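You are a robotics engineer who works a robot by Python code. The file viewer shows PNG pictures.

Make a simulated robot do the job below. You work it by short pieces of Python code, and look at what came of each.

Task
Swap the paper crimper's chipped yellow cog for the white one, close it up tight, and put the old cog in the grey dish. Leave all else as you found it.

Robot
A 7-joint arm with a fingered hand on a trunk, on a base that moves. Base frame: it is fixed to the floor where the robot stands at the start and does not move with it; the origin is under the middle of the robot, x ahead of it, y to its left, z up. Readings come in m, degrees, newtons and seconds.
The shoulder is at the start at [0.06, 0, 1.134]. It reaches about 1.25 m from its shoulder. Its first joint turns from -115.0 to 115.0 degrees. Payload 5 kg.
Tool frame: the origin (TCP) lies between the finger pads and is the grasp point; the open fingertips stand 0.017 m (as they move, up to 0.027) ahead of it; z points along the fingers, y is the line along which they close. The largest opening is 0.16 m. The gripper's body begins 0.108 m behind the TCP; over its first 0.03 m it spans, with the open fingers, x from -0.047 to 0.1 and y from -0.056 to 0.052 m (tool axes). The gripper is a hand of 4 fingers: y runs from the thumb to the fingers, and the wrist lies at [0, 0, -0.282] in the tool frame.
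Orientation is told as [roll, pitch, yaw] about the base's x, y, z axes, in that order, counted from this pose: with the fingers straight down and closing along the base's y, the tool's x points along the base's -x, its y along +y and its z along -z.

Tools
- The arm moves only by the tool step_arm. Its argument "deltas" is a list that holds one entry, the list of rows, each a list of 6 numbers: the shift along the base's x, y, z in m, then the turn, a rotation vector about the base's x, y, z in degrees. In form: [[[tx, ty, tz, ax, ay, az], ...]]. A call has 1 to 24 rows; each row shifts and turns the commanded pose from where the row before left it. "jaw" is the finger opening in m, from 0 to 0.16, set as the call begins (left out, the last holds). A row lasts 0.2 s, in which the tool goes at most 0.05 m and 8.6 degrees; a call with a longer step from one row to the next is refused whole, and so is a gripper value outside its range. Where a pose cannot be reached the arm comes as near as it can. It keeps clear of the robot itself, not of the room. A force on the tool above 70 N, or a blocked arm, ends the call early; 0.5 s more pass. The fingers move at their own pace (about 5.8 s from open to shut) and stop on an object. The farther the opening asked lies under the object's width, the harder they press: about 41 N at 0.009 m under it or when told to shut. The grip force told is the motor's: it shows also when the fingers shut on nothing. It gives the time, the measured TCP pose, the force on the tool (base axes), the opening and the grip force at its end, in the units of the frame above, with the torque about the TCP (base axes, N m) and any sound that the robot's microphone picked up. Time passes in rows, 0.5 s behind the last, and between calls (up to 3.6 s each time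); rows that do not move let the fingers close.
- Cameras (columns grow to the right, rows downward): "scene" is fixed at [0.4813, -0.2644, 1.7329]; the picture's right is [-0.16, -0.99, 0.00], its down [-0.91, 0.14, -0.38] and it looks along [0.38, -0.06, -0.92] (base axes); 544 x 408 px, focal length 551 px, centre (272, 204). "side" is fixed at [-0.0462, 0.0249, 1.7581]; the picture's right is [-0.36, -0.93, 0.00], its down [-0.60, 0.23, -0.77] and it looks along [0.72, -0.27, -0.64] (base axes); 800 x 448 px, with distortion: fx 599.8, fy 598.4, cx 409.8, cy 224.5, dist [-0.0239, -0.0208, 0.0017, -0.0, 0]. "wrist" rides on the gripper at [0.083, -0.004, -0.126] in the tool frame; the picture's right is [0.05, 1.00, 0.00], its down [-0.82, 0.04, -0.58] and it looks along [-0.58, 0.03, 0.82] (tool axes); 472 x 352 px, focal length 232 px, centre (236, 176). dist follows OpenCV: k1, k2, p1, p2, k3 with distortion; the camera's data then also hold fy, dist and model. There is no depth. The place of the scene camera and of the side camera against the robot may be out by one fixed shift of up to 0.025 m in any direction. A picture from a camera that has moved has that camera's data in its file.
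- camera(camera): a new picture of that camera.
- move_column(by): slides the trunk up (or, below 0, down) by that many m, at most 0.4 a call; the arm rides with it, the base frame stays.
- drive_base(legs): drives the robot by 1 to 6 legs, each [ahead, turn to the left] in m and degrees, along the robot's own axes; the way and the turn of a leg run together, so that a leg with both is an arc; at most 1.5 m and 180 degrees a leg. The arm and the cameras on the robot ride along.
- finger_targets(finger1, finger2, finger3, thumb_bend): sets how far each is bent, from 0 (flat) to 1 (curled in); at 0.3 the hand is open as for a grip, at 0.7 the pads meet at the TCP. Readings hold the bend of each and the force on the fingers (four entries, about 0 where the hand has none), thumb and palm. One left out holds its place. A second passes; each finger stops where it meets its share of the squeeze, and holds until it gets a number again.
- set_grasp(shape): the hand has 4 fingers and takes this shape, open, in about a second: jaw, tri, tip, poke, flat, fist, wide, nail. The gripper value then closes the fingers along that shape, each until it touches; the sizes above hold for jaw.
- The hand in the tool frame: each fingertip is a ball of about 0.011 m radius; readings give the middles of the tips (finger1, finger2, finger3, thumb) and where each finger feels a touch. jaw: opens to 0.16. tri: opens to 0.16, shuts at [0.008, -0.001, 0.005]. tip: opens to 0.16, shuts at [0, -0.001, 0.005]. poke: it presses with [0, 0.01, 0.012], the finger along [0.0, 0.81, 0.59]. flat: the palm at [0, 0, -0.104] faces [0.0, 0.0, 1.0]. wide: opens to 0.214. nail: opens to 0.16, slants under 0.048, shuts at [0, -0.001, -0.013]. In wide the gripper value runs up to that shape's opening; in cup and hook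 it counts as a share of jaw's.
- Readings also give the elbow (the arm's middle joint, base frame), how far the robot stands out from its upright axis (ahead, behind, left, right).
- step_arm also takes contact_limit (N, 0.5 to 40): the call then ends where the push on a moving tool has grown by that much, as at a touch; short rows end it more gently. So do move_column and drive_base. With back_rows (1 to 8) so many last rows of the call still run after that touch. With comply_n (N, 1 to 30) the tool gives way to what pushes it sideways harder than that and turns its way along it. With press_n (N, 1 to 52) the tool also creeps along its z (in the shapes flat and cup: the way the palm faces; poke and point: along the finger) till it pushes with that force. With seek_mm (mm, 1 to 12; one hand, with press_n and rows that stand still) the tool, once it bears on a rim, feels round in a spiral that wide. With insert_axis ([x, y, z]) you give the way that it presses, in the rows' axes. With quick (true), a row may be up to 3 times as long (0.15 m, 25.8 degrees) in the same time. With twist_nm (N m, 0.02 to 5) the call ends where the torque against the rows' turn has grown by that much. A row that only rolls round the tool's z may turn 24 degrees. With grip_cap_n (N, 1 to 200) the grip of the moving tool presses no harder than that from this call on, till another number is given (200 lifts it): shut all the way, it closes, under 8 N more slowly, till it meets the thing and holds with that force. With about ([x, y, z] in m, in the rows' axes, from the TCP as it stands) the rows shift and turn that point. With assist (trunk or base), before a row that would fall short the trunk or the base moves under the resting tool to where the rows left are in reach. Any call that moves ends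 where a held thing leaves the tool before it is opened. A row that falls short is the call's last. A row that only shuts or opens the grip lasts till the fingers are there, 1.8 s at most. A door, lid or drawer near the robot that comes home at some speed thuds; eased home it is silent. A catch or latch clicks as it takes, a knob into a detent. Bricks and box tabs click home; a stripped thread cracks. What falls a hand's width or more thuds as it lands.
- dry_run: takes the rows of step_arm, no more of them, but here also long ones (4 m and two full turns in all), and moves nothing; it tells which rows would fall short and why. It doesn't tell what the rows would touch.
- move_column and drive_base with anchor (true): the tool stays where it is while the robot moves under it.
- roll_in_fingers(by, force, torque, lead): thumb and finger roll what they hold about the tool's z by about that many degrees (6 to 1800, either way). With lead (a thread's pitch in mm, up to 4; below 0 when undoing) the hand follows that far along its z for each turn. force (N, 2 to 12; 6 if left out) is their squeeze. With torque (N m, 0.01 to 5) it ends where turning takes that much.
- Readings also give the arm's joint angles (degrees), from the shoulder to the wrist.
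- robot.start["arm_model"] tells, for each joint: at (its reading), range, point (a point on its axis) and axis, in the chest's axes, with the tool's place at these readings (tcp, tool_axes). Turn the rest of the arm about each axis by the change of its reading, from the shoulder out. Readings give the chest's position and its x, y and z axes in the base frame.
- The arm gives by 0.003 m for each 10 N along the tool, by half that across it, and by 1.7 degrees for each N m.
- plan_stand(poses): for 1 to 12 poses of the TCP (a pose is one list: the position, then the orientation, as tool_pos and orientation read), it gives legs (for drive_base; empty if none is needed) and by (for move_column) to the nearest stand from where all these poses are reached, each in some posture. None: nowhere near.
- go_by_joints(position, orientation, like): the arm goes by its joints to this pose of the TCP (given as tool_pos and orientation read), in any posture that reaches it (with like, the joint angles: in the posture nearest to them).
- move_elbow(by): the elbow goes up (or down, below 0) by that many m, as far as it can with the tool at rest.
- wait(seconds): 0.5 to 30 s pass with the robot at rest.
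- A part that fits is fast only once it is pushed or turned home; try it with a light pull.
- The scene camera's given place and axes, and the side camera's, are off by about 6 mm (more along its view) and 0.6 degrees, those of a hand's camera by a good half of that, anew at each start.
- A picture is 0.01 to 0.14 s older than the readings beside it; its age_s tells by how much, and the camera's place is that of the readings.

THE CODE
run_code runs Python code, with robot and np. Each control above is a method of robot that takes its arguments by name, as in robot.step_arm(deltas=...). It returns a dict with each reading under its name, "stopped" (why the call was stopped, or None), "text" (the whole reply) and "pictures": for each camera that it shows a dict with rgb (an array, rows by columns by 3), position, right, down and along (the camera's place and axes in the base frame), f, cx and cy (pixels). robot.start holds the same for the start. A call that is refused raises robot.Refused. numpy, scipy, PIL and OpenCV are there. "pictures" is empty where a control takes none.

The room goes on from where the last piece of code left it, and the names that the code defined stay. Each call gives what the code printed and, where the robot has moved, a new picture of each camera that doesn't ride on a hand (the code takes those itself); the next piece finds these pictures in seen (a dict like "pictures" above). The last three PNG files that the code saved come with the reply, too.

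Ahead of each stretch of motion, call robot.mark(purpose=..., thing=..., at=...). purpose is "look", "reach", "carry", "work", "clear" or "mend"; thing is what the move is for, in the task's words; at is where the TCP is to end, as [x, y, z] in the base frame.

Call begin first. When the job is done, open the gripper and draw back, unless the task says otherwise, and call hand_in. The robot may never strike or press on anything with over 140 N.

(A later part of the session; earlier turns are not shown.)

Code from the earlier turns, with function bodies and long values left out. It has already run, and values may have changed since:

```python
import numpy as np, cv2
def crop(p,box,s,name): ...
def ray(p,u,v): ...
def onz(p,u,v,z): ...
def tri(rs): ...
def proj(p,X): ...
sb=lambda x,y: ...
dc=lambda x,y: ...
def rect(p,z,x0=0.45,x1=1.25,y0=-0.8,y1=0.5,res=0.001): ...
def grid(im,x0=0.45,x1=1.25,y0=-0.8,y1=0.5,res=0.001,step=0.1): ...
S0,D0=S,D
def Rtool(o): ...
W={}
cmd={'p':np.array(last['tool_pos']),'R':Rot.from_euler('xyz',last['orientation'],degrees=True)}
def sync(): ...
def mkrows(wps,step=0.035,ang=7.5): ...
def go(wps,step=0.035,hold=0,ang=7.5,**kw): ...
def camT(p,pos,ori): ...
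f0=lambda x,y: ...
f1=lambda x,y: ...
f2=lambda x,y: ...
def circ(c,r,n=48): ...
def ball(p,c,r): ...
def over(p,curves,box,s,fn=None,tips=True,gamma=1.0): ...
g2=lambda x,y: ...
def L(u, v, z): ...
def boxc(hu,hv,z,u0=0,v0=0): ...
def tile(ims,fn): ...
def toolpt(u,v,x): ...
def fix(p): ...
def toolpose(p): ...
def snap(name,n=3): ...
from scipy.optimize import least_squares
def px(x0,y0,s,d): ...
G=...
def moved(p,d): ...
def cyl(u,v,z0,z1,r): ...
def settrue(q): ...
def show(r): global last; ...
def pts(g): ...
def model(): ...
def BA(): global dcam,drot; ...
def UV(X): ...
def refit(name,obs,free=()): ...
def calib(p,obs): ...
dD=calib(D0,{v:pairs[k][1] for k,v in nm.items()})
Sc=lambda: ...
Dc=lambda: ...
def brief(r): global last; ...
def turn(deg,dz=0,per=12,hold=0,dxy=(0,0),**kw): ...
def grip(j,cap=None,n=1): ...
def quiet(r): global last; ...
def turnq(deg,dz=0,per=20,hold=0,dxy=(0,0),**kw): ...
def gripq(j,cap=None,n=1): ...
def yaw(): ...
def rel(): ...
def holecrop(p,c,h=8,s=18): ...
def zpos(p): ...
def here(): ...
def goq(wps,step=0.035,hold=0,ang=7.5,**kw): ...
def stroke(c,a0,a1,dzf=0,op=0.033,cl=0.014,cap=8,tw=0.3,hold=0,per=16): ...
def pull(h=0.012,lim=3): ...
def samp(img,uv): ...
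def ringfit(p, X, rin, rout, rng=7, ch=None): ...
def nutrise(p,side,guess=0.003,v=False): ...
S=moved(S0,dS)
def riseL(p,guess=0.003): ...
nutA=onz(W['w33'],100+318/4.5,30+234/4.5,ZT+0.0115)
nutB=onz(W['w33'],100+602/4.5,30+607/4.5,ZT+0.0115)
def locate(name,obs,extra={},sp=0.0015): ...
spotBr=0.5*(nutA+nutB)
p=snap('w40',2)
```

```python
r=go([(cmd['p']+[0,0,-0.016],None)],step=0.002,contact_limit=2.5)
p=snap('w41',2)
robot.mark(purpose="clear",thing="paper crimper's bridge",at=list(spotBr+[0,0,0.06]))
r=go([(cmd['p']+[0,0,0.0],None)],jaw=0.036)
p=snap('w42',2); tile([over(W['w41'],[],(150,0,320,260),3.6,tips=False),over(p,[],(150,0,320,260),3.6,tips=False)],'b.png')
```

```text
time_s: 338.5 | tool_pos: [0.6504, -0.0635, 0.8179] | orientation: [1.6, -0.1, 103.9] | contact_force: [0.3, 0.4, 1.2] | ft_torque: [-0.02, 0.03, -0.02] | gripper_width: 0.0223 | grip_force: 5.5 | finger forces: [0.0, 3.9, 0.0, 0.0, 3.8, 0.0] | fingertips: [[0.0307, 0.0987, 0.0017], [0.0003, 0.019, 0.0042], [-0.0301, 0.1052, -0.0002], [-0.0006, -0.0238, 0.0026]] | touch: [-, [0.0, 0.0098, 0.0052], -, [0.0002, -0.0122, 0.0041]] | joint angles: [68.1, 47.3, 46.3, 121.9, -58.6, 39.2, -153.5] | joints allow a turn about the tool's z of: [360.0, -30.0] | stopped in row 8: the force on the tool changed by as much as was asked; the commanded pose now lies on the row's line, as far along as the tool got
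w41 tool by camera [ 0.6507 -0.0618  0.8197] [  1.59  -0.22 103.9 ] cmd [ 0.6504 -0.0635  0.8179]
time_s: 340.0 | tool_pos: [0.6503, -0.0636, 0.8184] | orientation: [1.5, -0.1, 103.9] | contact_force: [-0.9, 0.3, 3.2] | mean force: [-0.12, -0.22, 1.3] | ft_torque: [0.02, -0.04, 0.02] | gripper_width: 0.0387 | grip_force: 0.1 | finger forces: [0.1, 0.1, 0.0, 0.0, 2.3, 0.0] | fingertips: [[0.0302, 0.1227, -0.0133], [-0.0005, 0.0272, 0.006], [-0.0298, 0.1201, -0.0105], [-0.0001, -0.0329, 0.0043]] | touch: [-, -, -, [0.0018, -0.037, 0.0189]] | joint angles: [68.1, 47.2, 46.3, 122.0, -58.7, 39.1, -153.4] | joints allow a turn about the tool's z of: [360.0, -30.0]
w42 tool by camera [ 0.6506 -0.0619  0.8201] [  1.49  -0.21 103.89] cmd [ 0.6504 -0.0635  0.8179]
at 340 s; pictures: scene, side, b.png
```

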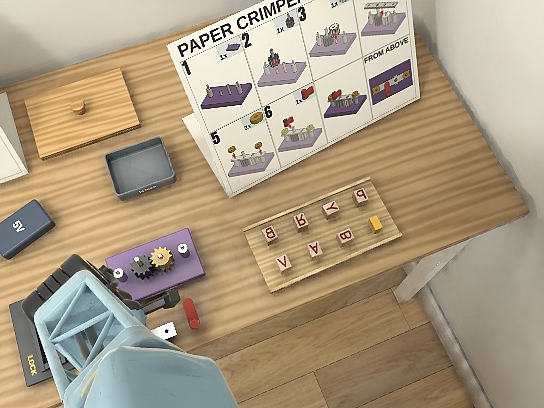

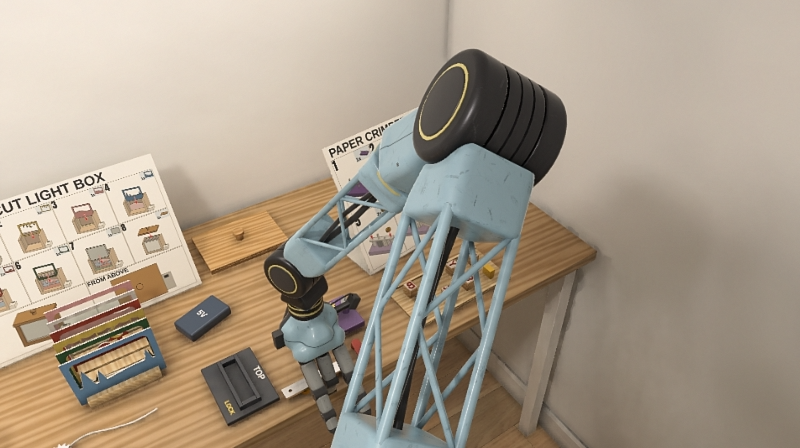

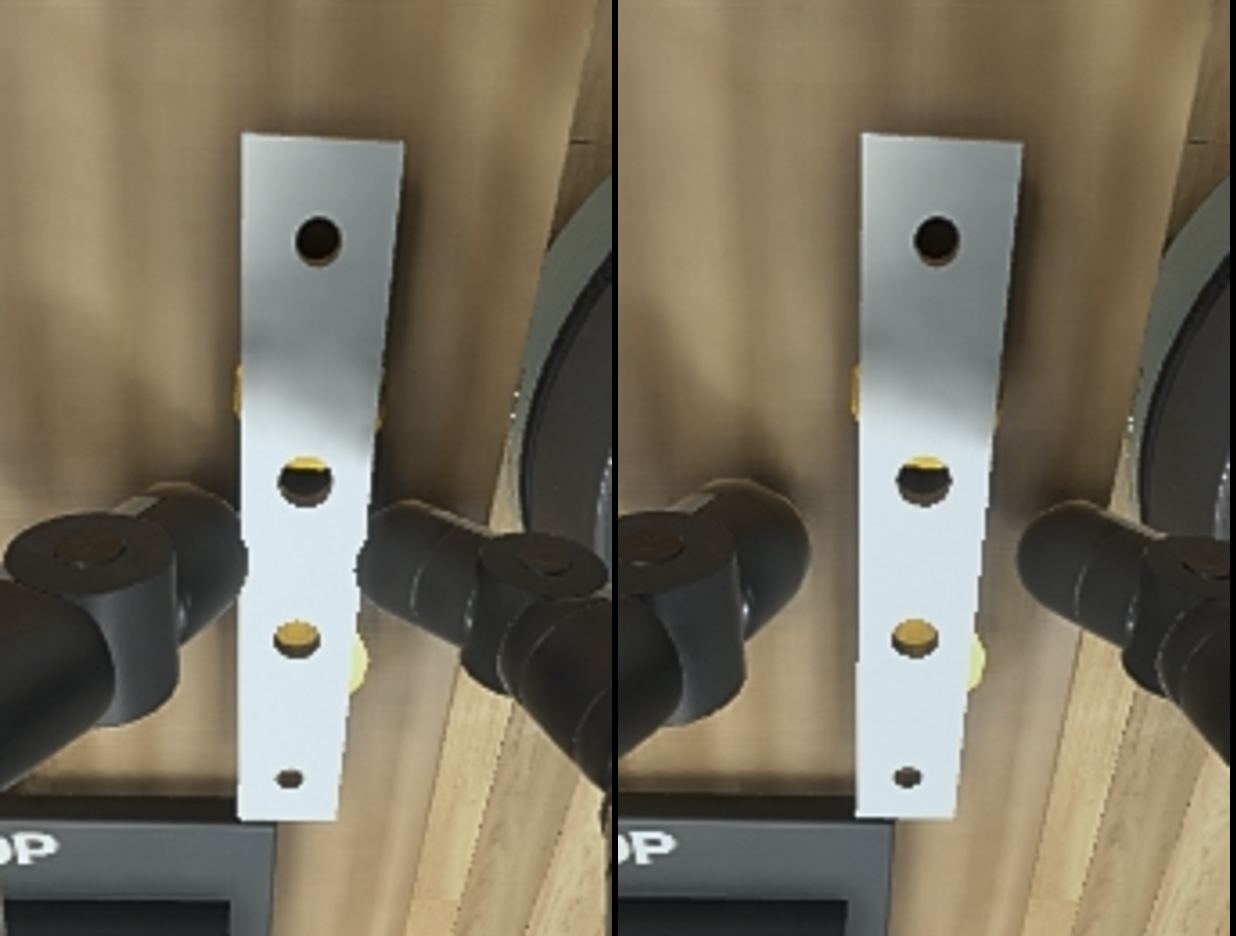

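```python
p=W['w39']
yt=[(517,243),(452,243),(394,281),(371,346),(387,416),(431,474),(493,506),(554,506),(603,470)]
bt=[(517,491),(577,510),(625,553),(647,609),(636,661),(595,695),(459,504),(421,546),(419,603)]
c0=dict(cmd)
for z in (0.846,0.8475,0.849):
  for nm_,T in (('y',yt),('b',bt)):
    X=np.array([onz(p,60+x/5,y/5,z) for x,y in T])
    s=least_squares(lambda c:np.linalg.norm(X[:,:2]-c[:2],axis=1)-c[2],np.r_[X[:,:2].mean(0),0.018])
    an=np.degrees(np.arctan2(*(X[:,:2]-s.x[:2]).T[::-1]))
    print(z,nm_,UV(np.r_[s.x[:2],z]),s.x[2].round(4),an.round(0))
print('pin top',[UV(onz(p,60+490/5,396/5,z)) for z in (0.852,0.854)],'hole',UV(onz(p,60+499/5,386/5,0.8475)),'shaft',UV(onz(p,60+485/5,691/5,G['zs'])),'stud',[UV(onz(p,60+424/5,66/5,z)) for z in (0.86,0.863)],'post',UV(onz(p,60+458/5,58/5,0.8497)))
print('dish',[UV(onz(S,*sb(*a),0.826)) for a in [(352,85),(74,180),(138,375),(424,272)]], np.mean([onz(S,*sb(*a),0.826) for a in [(352,85),(74,180),(138,375),(424,272)]],0))
```

```text
0.846 y [-0.016   0.0002  0.846 ] 0.0184 [-90. -62. -30.   1.  31.  62.  92. 121. 153.]
0.846 b [ 0.0181 -0.0003  0.846 ] 0.0184 [ -76. -105. -135. -166.  164.  133.  -46.  -15.   15.]
0.8475 y [-0.0163 -0.0002  0.8475] 0.0183 [-90. -62. -30.   1.  31.  62.  92. 121. 153.]
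0.8475 b [ 0.0175 -0.0007  0.8475] 0.0182 [ -76. -105. -135. -166.  164.  133.  -46.  -15.   15.]
0.849 y [-0.0166 -0.0006  0.849 ] 0.0181 [-90. -62. -30.   1.  31.  62.  92. 121. 153.]
0.849 b [ 0.0169 -0.001   0.849 ] 0.0181 [ -76. -105. -135. -166.  164.  133.  -46.  -15.   15.]
pin top [array([-0.0155,  0.0006,  0.852 ]), array([-0.0159,  0.    ,  0.854 ])] hole [-0.0158  0.0003  0.8475] shaft [ 0.018  -0.0004  0.8777] stud [array([-0.0539,  0.0011,  0.86  ]), array([-0.054 ,  0.0002,  0.863 ])] post [-0.0547 -0.0003  0.8497]
dish [array([-0.0841,  0.2271,  0.826 ]), array([0.0216, 0.2279, 0.826 ]), array([0.0216, 0.1444, 0.826 ]), array([-0.0847,  0.1444,  0.826 ])] [ 0.9652 -0.0907  0.826 ]
at 340 s; pictures: none, as the robot has not moved
```

```python
here()
tg=L(-G['up'],0.0003,0.848)
robot.mark(purpose="reach",thing="chipped yellow cog",at=list(tg))
r=go([(cmd['p']+[0,0,0.024],None,0.012),(L(0.04,-0.085,0.895),None),(L(-G['up'],-0.02,0.90),105),(tg+[0,0,0.025],106,0.02)],jaw=0.048)
p=snap('w43',2); over(p,model(),(130,0,340,260),4,'a.png'); over(p,[],(150,0,320,240),4.5,'b.png',tips=False);
dish=np.array([0.964,-0.090,0.834])
rows,_,_=mkrows([(tg+[0,0,0.045],None),(dish+[0,0,0.05],47),(dish,47)])
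print(robot.dry_run(deltas=[rows])['text'])
```

```text
time_s: 342.3 | tool_pos: [0.7819, -0.1226, 0.871] | orientation: [-0.1, 0.2, 105.7] | contact_force: [-0.6, -0.8, -0.6] | ft_torque: [0.0, -0.01, 0.03] | gripper_width: 0.048 | grip_force: 0.1 | finger forces: [0.0, 0.0, 0.0, 0.0, 0.0, 0.0] | fingertips: [[0.0302, 0.1241, -0.0146], [-0.0004, 0.0343, 0.0074], [-0.03, 0.1227, -0.0123], [0.0, -0.0367, 0.0032]] | joint angles: [69.0, 52.8, 50.8, 101.6, -51.8, 52.0, -169.9] | joints allow a turn about the tool's z of: [360.0, -10.0]
w43 tool by camera [ 0.7825 -0.1213  0.872 ] [ -0.12   0.06 105.66] cmd [ 0.7814 -0.1202  0.873 ]
every row is in reach
fingertips at the last pose, as now bent (base frame): [[0.853, -0.028, 0.848], [0.939, -0.067, 0.827], [0.896, 0.015, 0.845], [0.991, -0.116, 0.829]]
at 342 s; pictures: scene, side, a.png, b.png
```

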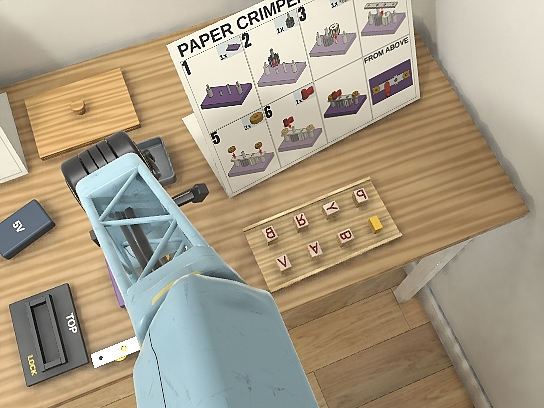

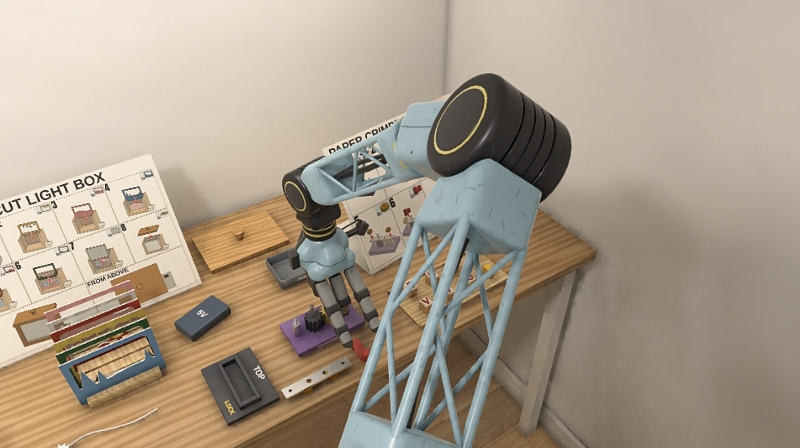

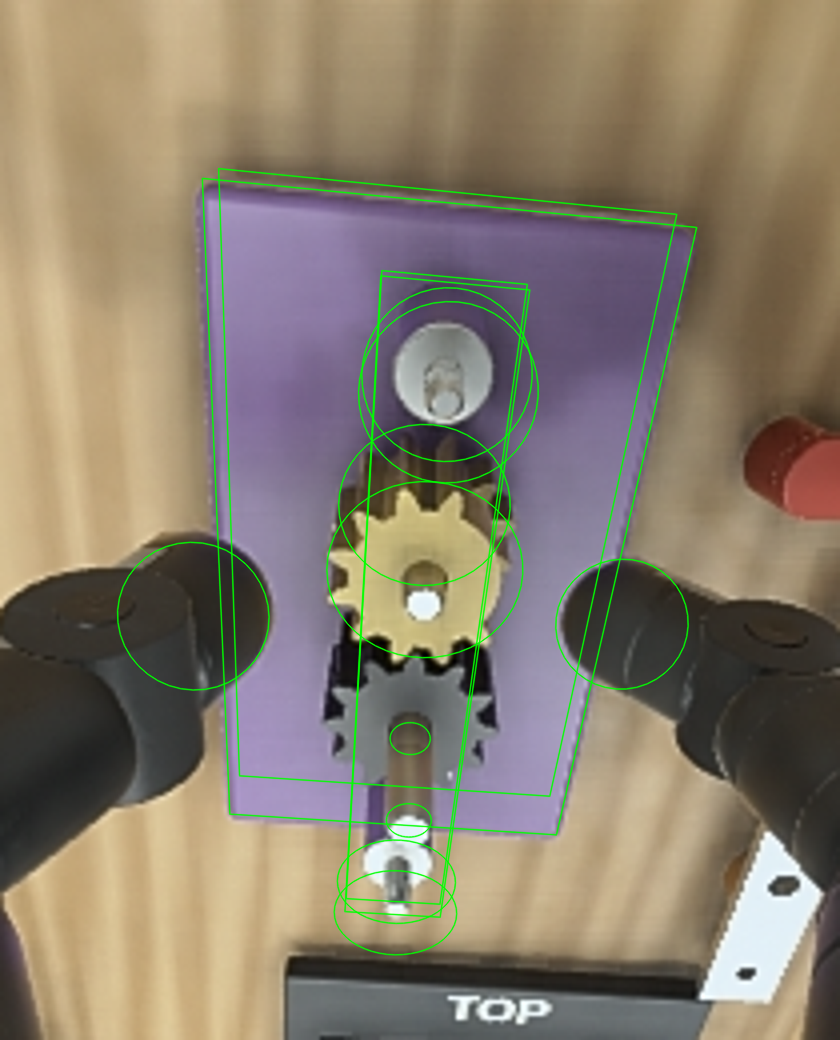

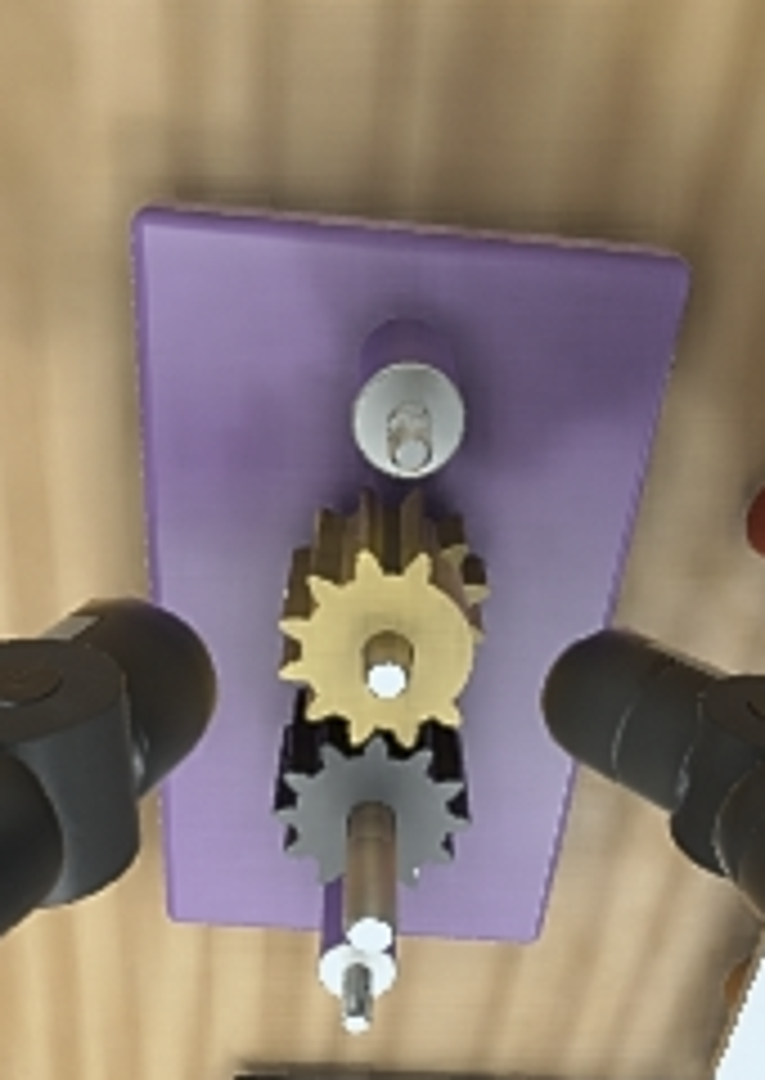

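```python
G.update(zp=0.854,zt=0.863,zc=0.8475)
_pts2=pts
def pts(g):
    d=_pts2(g)
    d['pt']=np.r_[d['h'][:2],g.get('zp',0.854)]
    for s_ in 'LR':
        d['t'+s_]=np.r_[d['n'+s_][:2],g.get('zt',0.863)]; d['p'+s_]=np.r_[d['n'+s_][:2],g['zb']-0.004]; d['h'+s_]=np.r_[d['n'+s_][:2],g['zb']]
    return d
o43=px(150,0,4.5,dict(pt=(387,679),tR=(412,453),tL=(357,1023),st=(370,934),BR=(130,215),FR=(693,263),BL=(168,920),FL=(538,944),pR=(409,421)))
q=locate('w43',o43)
tg=L(-G['up'],0.0007,0.848)
r=go([(tg,105.8)],step=0.006,contact_limit=4)
p=snap('w44',2); over(p,[],(150,0,320,260),4,'b.png',tips=False);
```

```text
true tool [ 0.7828 -0.1226  0.8711] uvz [-0.0194  0.0011  0.8711] shift [ 0.0003 -0.0015 -0.001 ] cost 12.0
time_s: 343.7 | tool_pos: [0.7809, -0.12, 0.8476] | orientation: [-0.1, 0.2, 106.1] | contact_force: [0.2, -0.4, -0.5] | ft_torque: [0.0, -0.03, 0.01] | gripper_width: 0.048 | grip_force: 0.0 | finger forces: [0.0, 0.1, 0.1, 0.0, 0.0, 0.0] | fingertips: [[0.0302, 0.1241, -0.0146], [-0.0004, 0.0343, 0.0074], [-0.03, 0.1227, -0.0123], [0.0, -0.0367, 0.0032]] | joint angles: [67.9, 54.2, 49.2, 102.0, -53.3, 50.1, -168.9] | joints allow a turn about the tool's z of: [360.0, -10.0]
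w44 tool by camera [ 0.7814 -0.1169  0.8486] [ -0.13   0.08 106.22] cmd [ 0.7818 -0.1201  0.848 ]
at 344 s; pictures: scene, side, b.png
```

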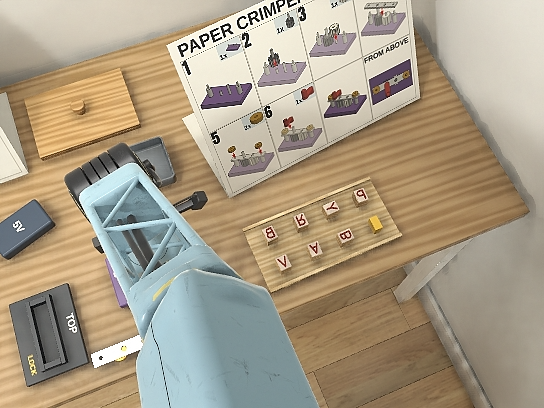

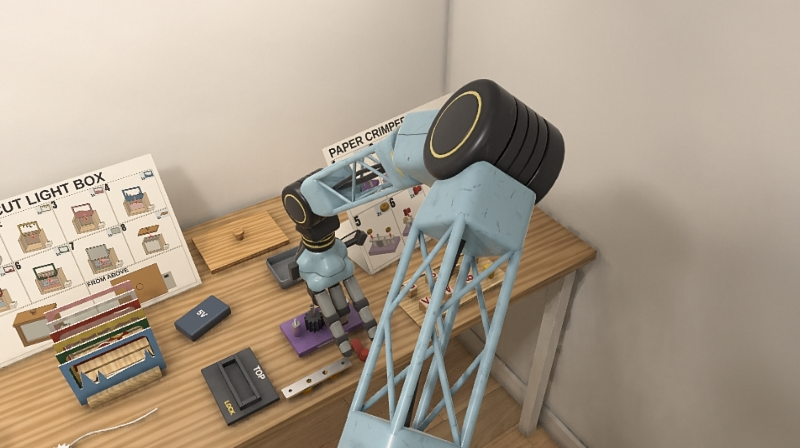

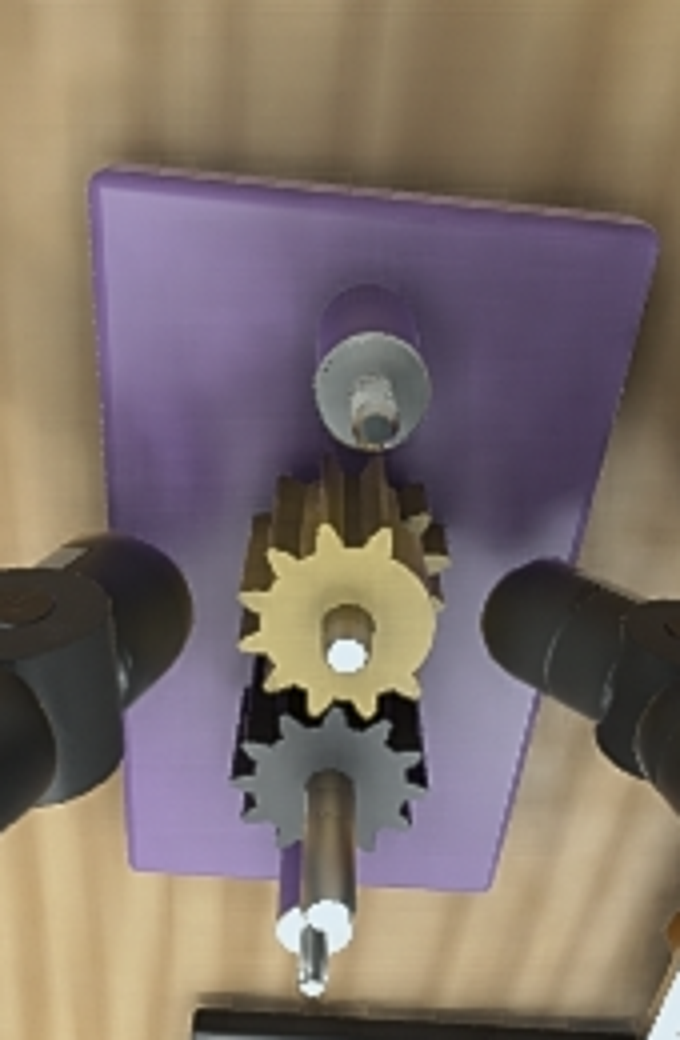

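```python
o44=px(150,0,4,dict(pt=(347,656),tR=(376,430),tL=(312,987),st=(329,917),BR=(86,176),FR=(662,231),BL=(130,869),FL=(491,893),pR=(373,392)))
q=locate('w44',o44)
d=tg-cmd['p']; print(d)
r=go([(cmd['p']+[0.6*d[0],0.6*d[1],0],None)],jaw=0.02,grip_cap_n=6,hold=7)
p=snap('w45',1)
robot.mark(purpose="carry",thing="chipped yellow cog",at=list(dish))
r=go([(cmd['p']+[0,0,0.018],None)],step=0.003,contact_limit=3)
p=snap('w46',1); tile([over(W['w45'],[],(150,20,320,260),3.6,tips=False),over(p,[],(150,20,320,260),3.6,tips=False)],'b.png')
```

```text
true tool [ 0.7818 -0.1184  0.8472] uvz [-0.0151  0.0011  0.8472] shift [ 0.0003 -0.0019 -0.0016] cost 26.5
[-0.0001 -0.0017  0.0008]
time_s: 345.8 | tool_pos: [0.7814, -0.1208, 0.8468] | orientation: [-0.1, 0.2, 106.1] | contact_force: [0.2, 0.6, -0.4] | mean force: [0.27, 0.07, 0.01] | ft_torque: [0.0, 0.02, -0.01] | gripper_width: 0.0275 | grip_force: 6.2 | finger forces: [0.0, 5.2, 0.0, 0.0, 5.4, 0.0] | fingertips: [[0.0298, 0.1047, 0.0002], [0.0002, 0.0236, 0.0064], [-0.0298, 0.1052, 0.0007], [-0.0002, -0.026, 0.0031]] | touch: [-, [0.0004, 0.0154, 0.0062], -, [-0.0009, -0.0164, 0.0034]] | joint angles: [67.9, 54.2, 49.2, 102.0, -53.4, 50.1, -169.0] | joints allow a turn about the tool's z of: [360.0, -10.0]
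w45 tool by camera [ 0.7819 -0.1176  0.8476] [ -0.08   0.15 106.15] cmd [ 0.7818 -0.1194  0.8472]
time_s: 347.4 | tool_pos: [0.7797, -0.1203, 0.8654] | orientation: [-0.2, 0.2, 106.1] | contact_force: [2.3, -0.2, -1.5] | ft_torque: [0.01, 0.01, 0.01] | gripper_width: 0.0277 | grip_force: 6.0 | finger forces: [0.0, 4.3, 0.0, 0.1, 7.1, 0.0] | fingertips: [[0.0296, 0.0937, 0.0045], [0.0002, 0.0236, 0.0064], [-0.0298, 0.1052, 0.0007], [0.0006, -0.0277, 0.004]] | touch: [-, [-0.0002, 0.0156, 0.0051], -, [-0.0007, -0.017, 0.0048]] | joint angles: [68.7, 52.8, 50.3, 102.2, -52.1, 51.2, -169.8] | joints allow a turn about the tool's z of: [360.0, -10.0]
w46 tool by camera [ 0.7813 -0.1176  0.8653] [ -0.14   0.19 106.23] cmd [ 0.7818 -0.1194  0.8652]
at 347 s; pictures: scene, side, b.png
```

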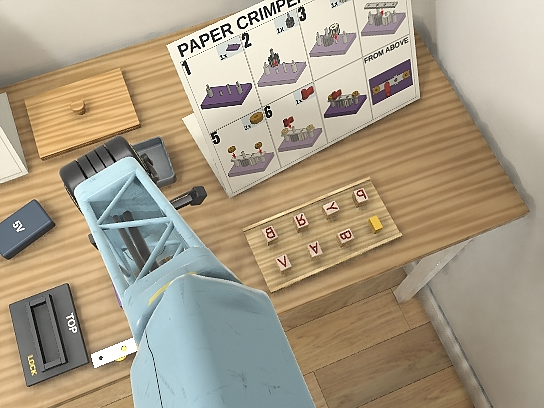

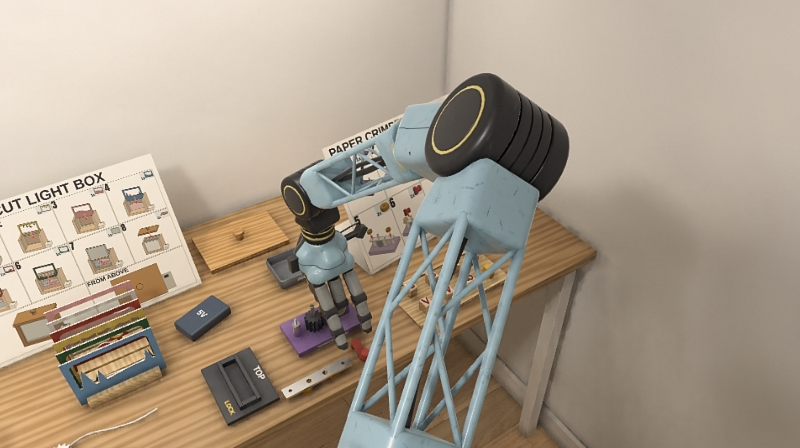

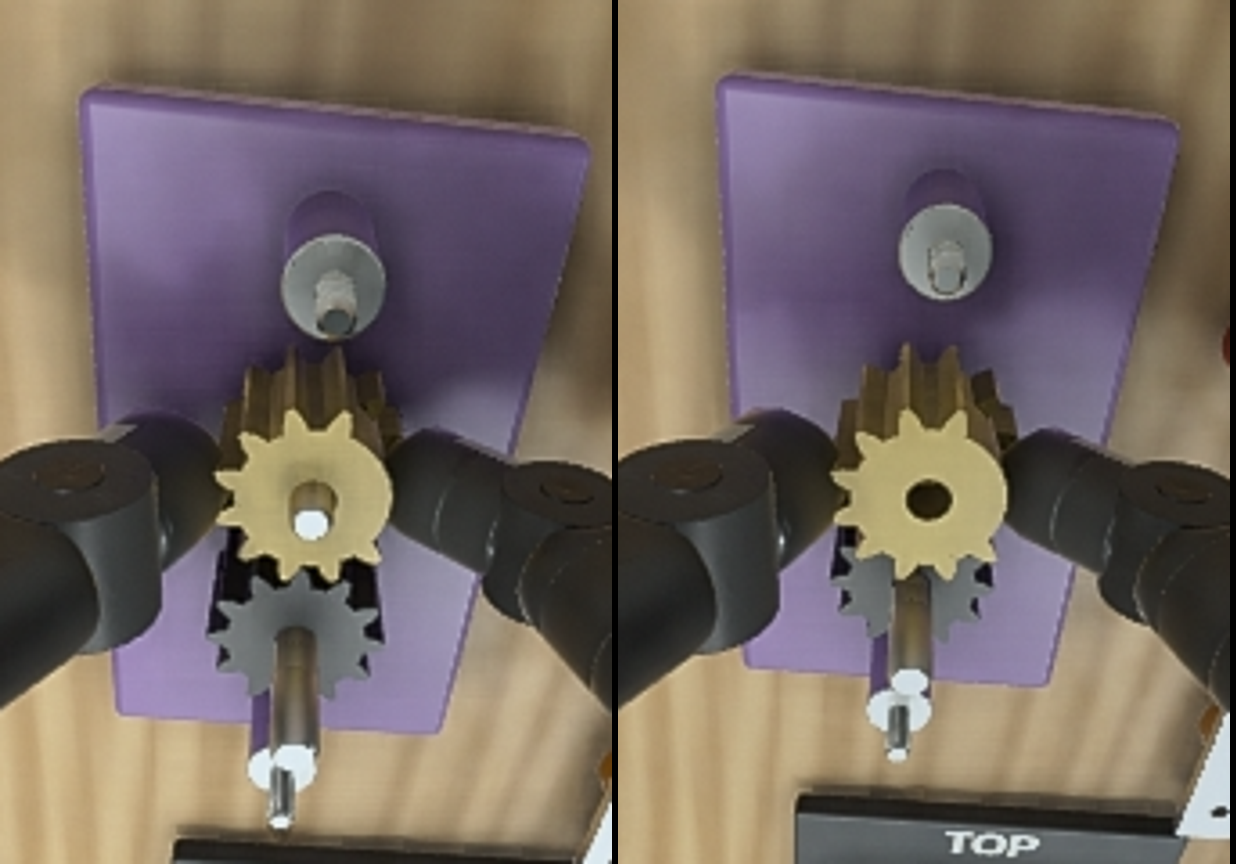

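```python
r=go([(cmd['p']+[0.001,0,0.003],None),(cmd['p']+[0.001,0,0.024],None)],step=0.003,contact_limit=3)
if not r['stopped']:
    r=go([(cmd['p']+[0.005,0,0.022],None,0.022),(L(-0.015,0.06,0.912),80)])
    p=snap('w47',2); over(p,[],(200,60,420,260),5,'a.png',tips=False)
    r=go([(dish+[-0.03,0,0.075],47),(dish+[0,0,0.03],47,0.02)])
    p=snap('w48',1); over(p,[],(80,0,400,260),3.7,'b.png',tips=False)
```

```text
time_s: 349.7 | tool_pos: [0.7815, -0.1194, 0.891] | orientation: [-0.2, 0.3, 106.1] | contact_force: [0.5, 0.1, -0.2] | ft_torque: [0.01, -0.01, 0.01] | gripper_width: 0.0277 | grip_force: 6.1 | finger forces: [0.0, 5.3, 0.1, 0.1, 5.6, 0.0] | fingertips: [[0.0296, 0.0937, 0.0045], [0.0002, 0.0236, 0.0064], [-0.0298, 0.1052, 0.0007], [0.0002, -0.0264, 0.0037]] | touch: [-, [-0.0002, 0.0154, 0.0058], -, [-0.0003, -0.0162, 0.0034]] | joint angles: [69.4, 51.1, 51.8, 101.6, -50.1, 53.1, -171.2] | joints allow a turn about the tool's z of: [360.0, -10.0]
time_s: 351.3 | tool_pos: [0.8399, -0.1045, 0.9147] | orientation: [-0.1, 0.5, 80.0] | contact_force: [0.2, -0.7, 0.2] | ft_torque: [-0.01, -0.02, -0.01] | gripper_width: 0.0277 | grip_force: 5.9 | finger forces: [0.0, 5.4, 0.0, 0.0, 5.6, 0.0] | fingertips: [[0.0296, 0.0937, 0.0045], [0.0002, 0.0236, 0.0064], [-0.0298, 0.1052, 0.0007], [0.0002, -0.0264, 0.0037]] | touch: [-, [-0.0004, 0.0148, 0.0062], -, [-0.0016, -0.0154, 0.0045]] | joint angles: [63.5, 52.9, 50.6, 91.9, -47.1, 58.4, -147.5] | joints allow a turn about the tool's z of: [360.0, -30.0]
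w47 tool by camera [ 0.8407 -0.1039  0.9161] [-0.13  0.53 80.13] cmd [ 0.839  -0.1044  0.912 ]
time_s: 353.4 | tool_pos: [0.9623, -0.0916, 0.8672] | orientation: [0.3, 0.4, 47.3] | contact_force: [-0.6, 0.5, -0.1] | ft_torque: [0.01, 0.0, -0.02] | gripper_width: 0.0277 | grip_force: 6.6 | finger forces: [0.0, 5.4, 0.0, 0.0, 5.7, 0.1] | fingertips: [[0.0296, 0.0937, 0.0045], [0.0002, 0.0236, 0.0064], [-0.0298, 0.1052, 0.0007], [0.0002, -0.0264, 0.0037]] | touch: [-, [-0.0003, 0.015, 0.0061], -, [-0.0003, -0.016, 0.0037]] | joint angles: [49.6, 64.0, 42.0, 67.0, -42.2, 64.2, -123.0] | joints allow a turn about the tool's z of: [340.0, -60.0]
w48 tool by camera [ 0.964  -0.0898  0.8686] [ 0.26  0.36 47.16] cmd [ 0.964 -0.09   0.864]
at 353 s; pictures: scene, side, a.png, b.png
```

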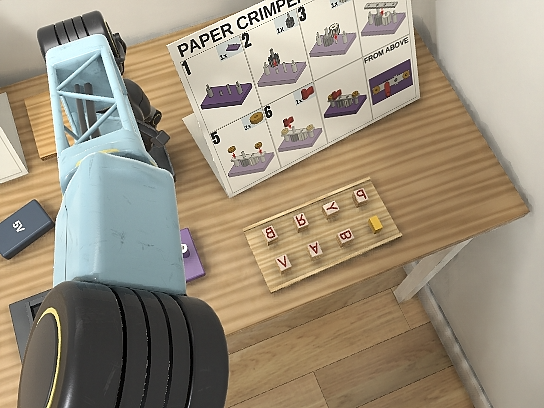

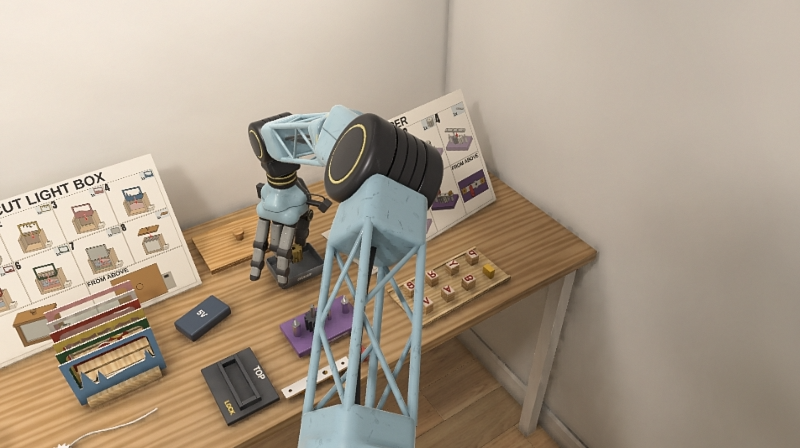

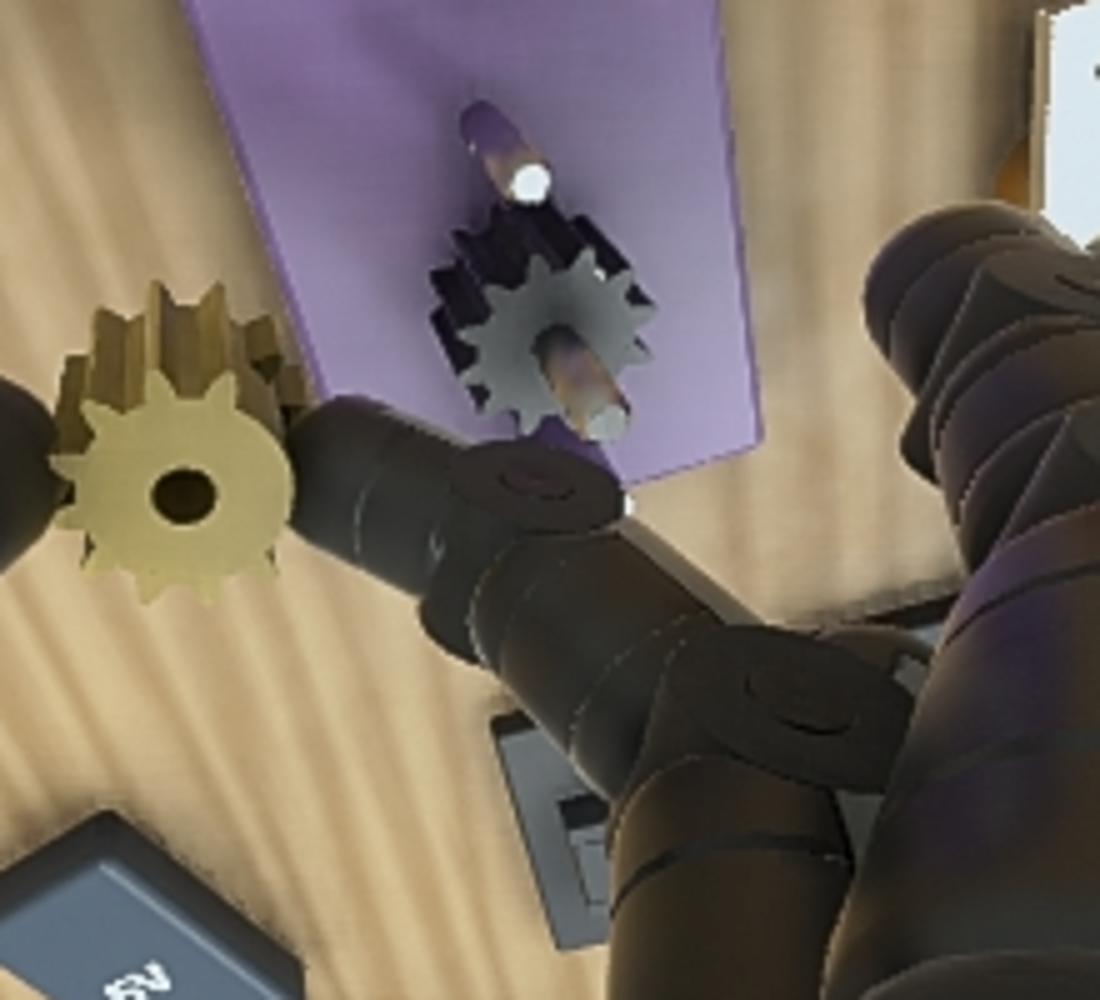

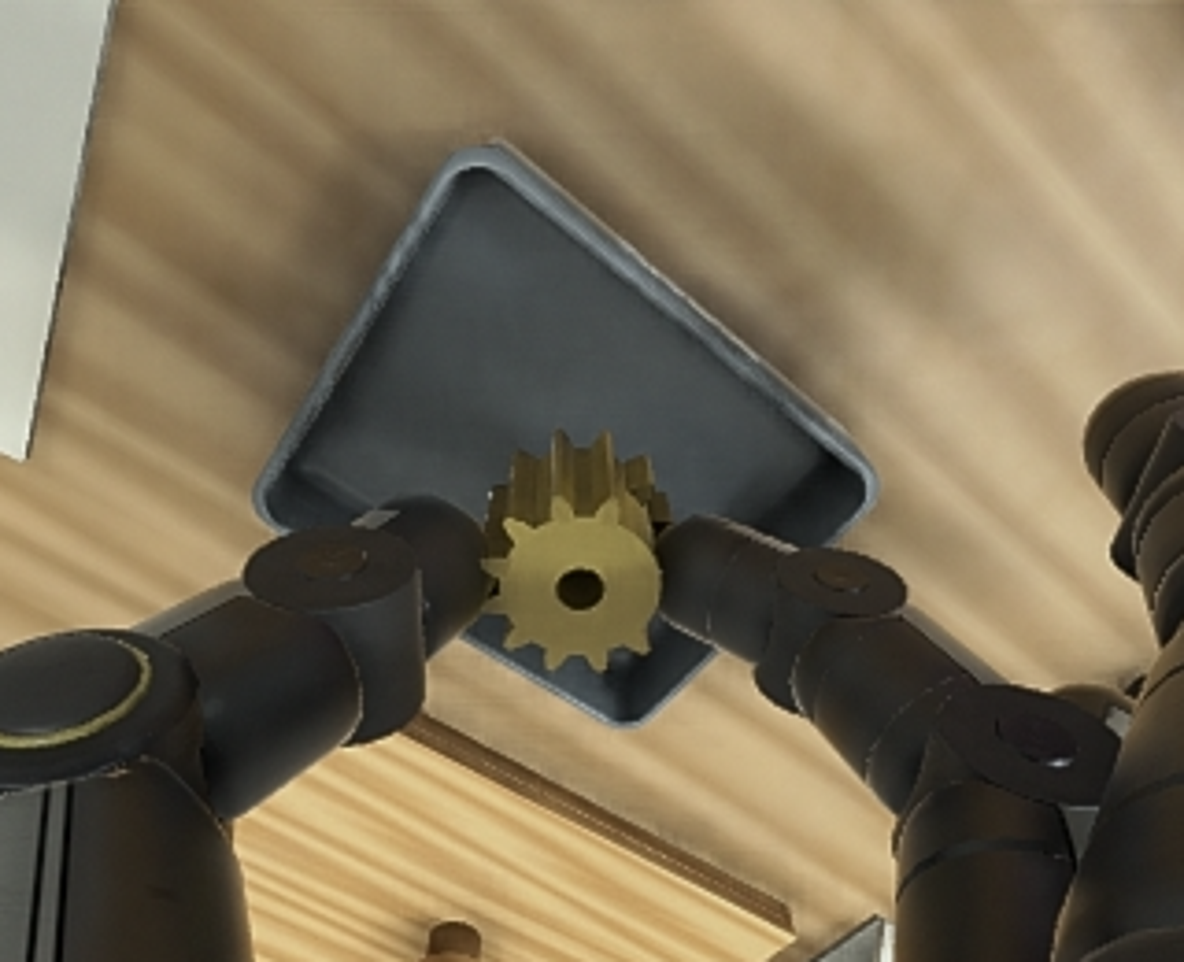

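```python
C=np.array([onz(p,80+x/3.7,y/3.7,0.826) for x,y in [(478,163),(868,490),(627,724),(260,497)]]); print(C,C.mean(0))
settrue(p); dc_=C.mean(0)
r=go([(np.r_[dc_[:2],0.845],None,0.006),(np.r_[dc_[:2],0.828],None,0.002)],contact_limit=2.5)
p=snap('w49',1); over(p,[],(80,0,400,260),3.7,'b.png',tips=False);
```

```text
[[ 0.9373 -0.147   0.826 ]
 [ 0.9153 -0.0479  0.826 ]
 [ 0.9956 -0.0298  0.826 ]
 [ 1.017  -0.1314  0.826 ]] [ 0.9663 -0.089   0.826 ]
time_s: 356.4 | tool_pos: [0.9657, -0.0894, 0.8307] | orientation: [0.2, 0.4, 47.3] | contact_force: [0.6, 0.1, 2.9] | ft_torque: [-0.01, 0.01, 0.0] | gripper_width: 0.0282 | grip_force: 6.0 | finger forces: [0.1, 6.2, 0.0, 0.1, 6.5, 0.0] | fingertips: [[0.0296, 0.0937, 0.0045], [0.0002, 0.0236, 0.0064], [-0.0298, 0.1052, 0.0007], [0.0002, -0.0264, 0.0037]] | touch: [-, [-0.0003, 0.0146, 0.0053], -, [-0.0009, -0.0156, 0.0039]] | joint angles: [48.7, 66.4, 40.7, 66.3, -42.8, 62.1, -122.8] | joints allow a turn about the tool's z of: [340.0, -60.0] | stopped in row 12: the force on the tool changed by as much as was asked; the commanded pose now lies on the row's line, as far along as the tool got
w49 tool by camera [ 0.9662 -0.0902  0.8322] [ 0.15  0.31 47.26] cmd [ 0.9657 -0.0894  0.8307]
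at 356 s; pictures: scene, side, b.png
```

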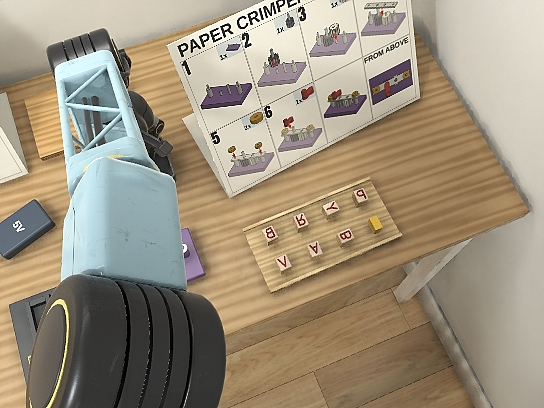

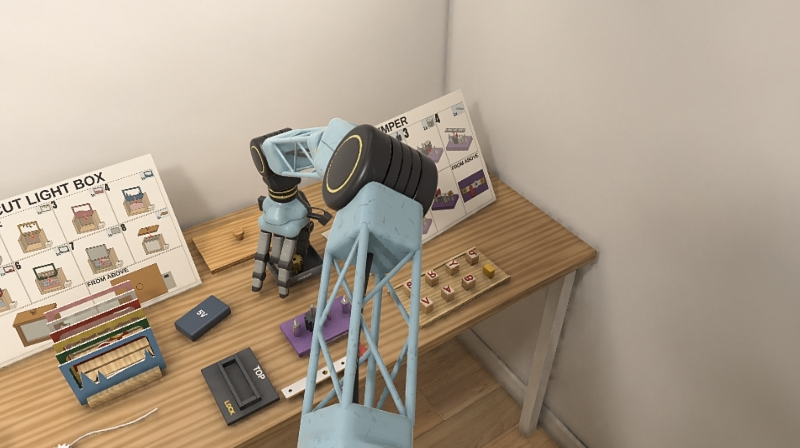

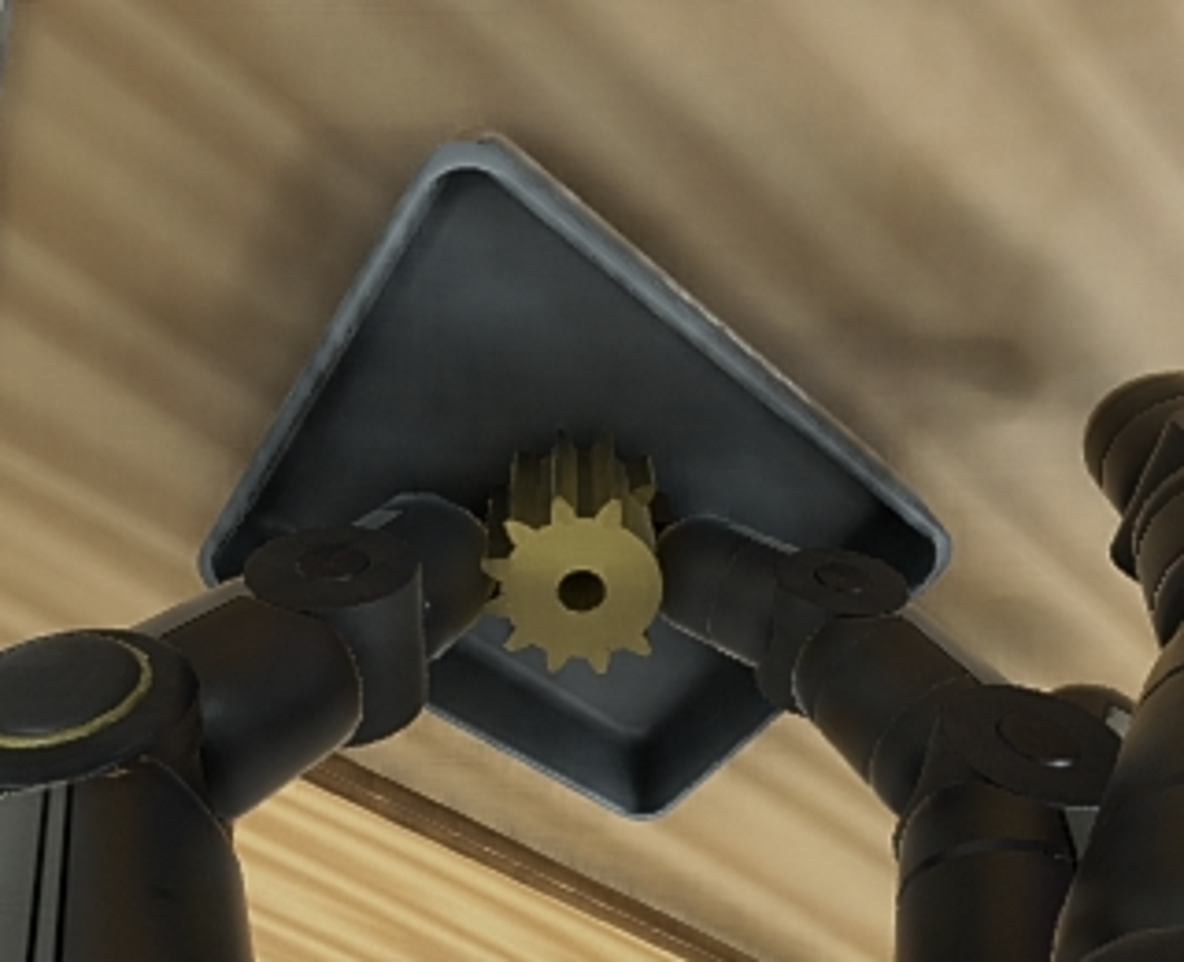

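```python
robot.mark(purpose="clear",thing="chipped yellow cog",at=list(cmd['p']+[0,0,0.06]))
r=grip(0.039)
p=snap('w50',1)
Dm=moved(D0,dD); wc=onz(Dm,63,449,0.831); print(wc)
over(W['w38'],[circ(wc,0.018)],(120,170,472,320),3.6,'a.png',tips=False);over(W['w47'],[circ(wc,0.018)],(120,170,472,320),3.6,'b.png',tips=False);over(p,[],(120,100,360,230),4,'c.png',tips=False);
print([tri([ray(Dm,*a)]+[(np.array([0,0,0.])+onz(Dm,*b,0.805),np.array([0,0,1.]))])[0] for a,b in [((601/4,140+752/4),(665/4,140+908/4)),((235/4,140+905/4),(330/4,140+1060/4))]])
```

```text
t 358.0 [0.9657, -0.0894, 0.8302] [0.2, 0.4, 47.3] F [-0.7, -0.3, 0.1] T [0.0, -0.02, 0.02] w 0.0389 ff [0.0, 0.0, 0.0, 0.0] mean force: [0.21, -0.06, 0.7]
w50 tool by camera [ 0.9662 -0.0901  0.8317] [ 0.15  0.32 47.26] cmd [ 0.9657 -0.0894  0.8307]
[0.6449 0.3778 0.831 ]
[array([0.7826, 0.2067, 0.9201]), array([0.7468, 0.3583, 0.9213])]
at 358 s; pictures: scene, side, a.png, b.png, c.png
```

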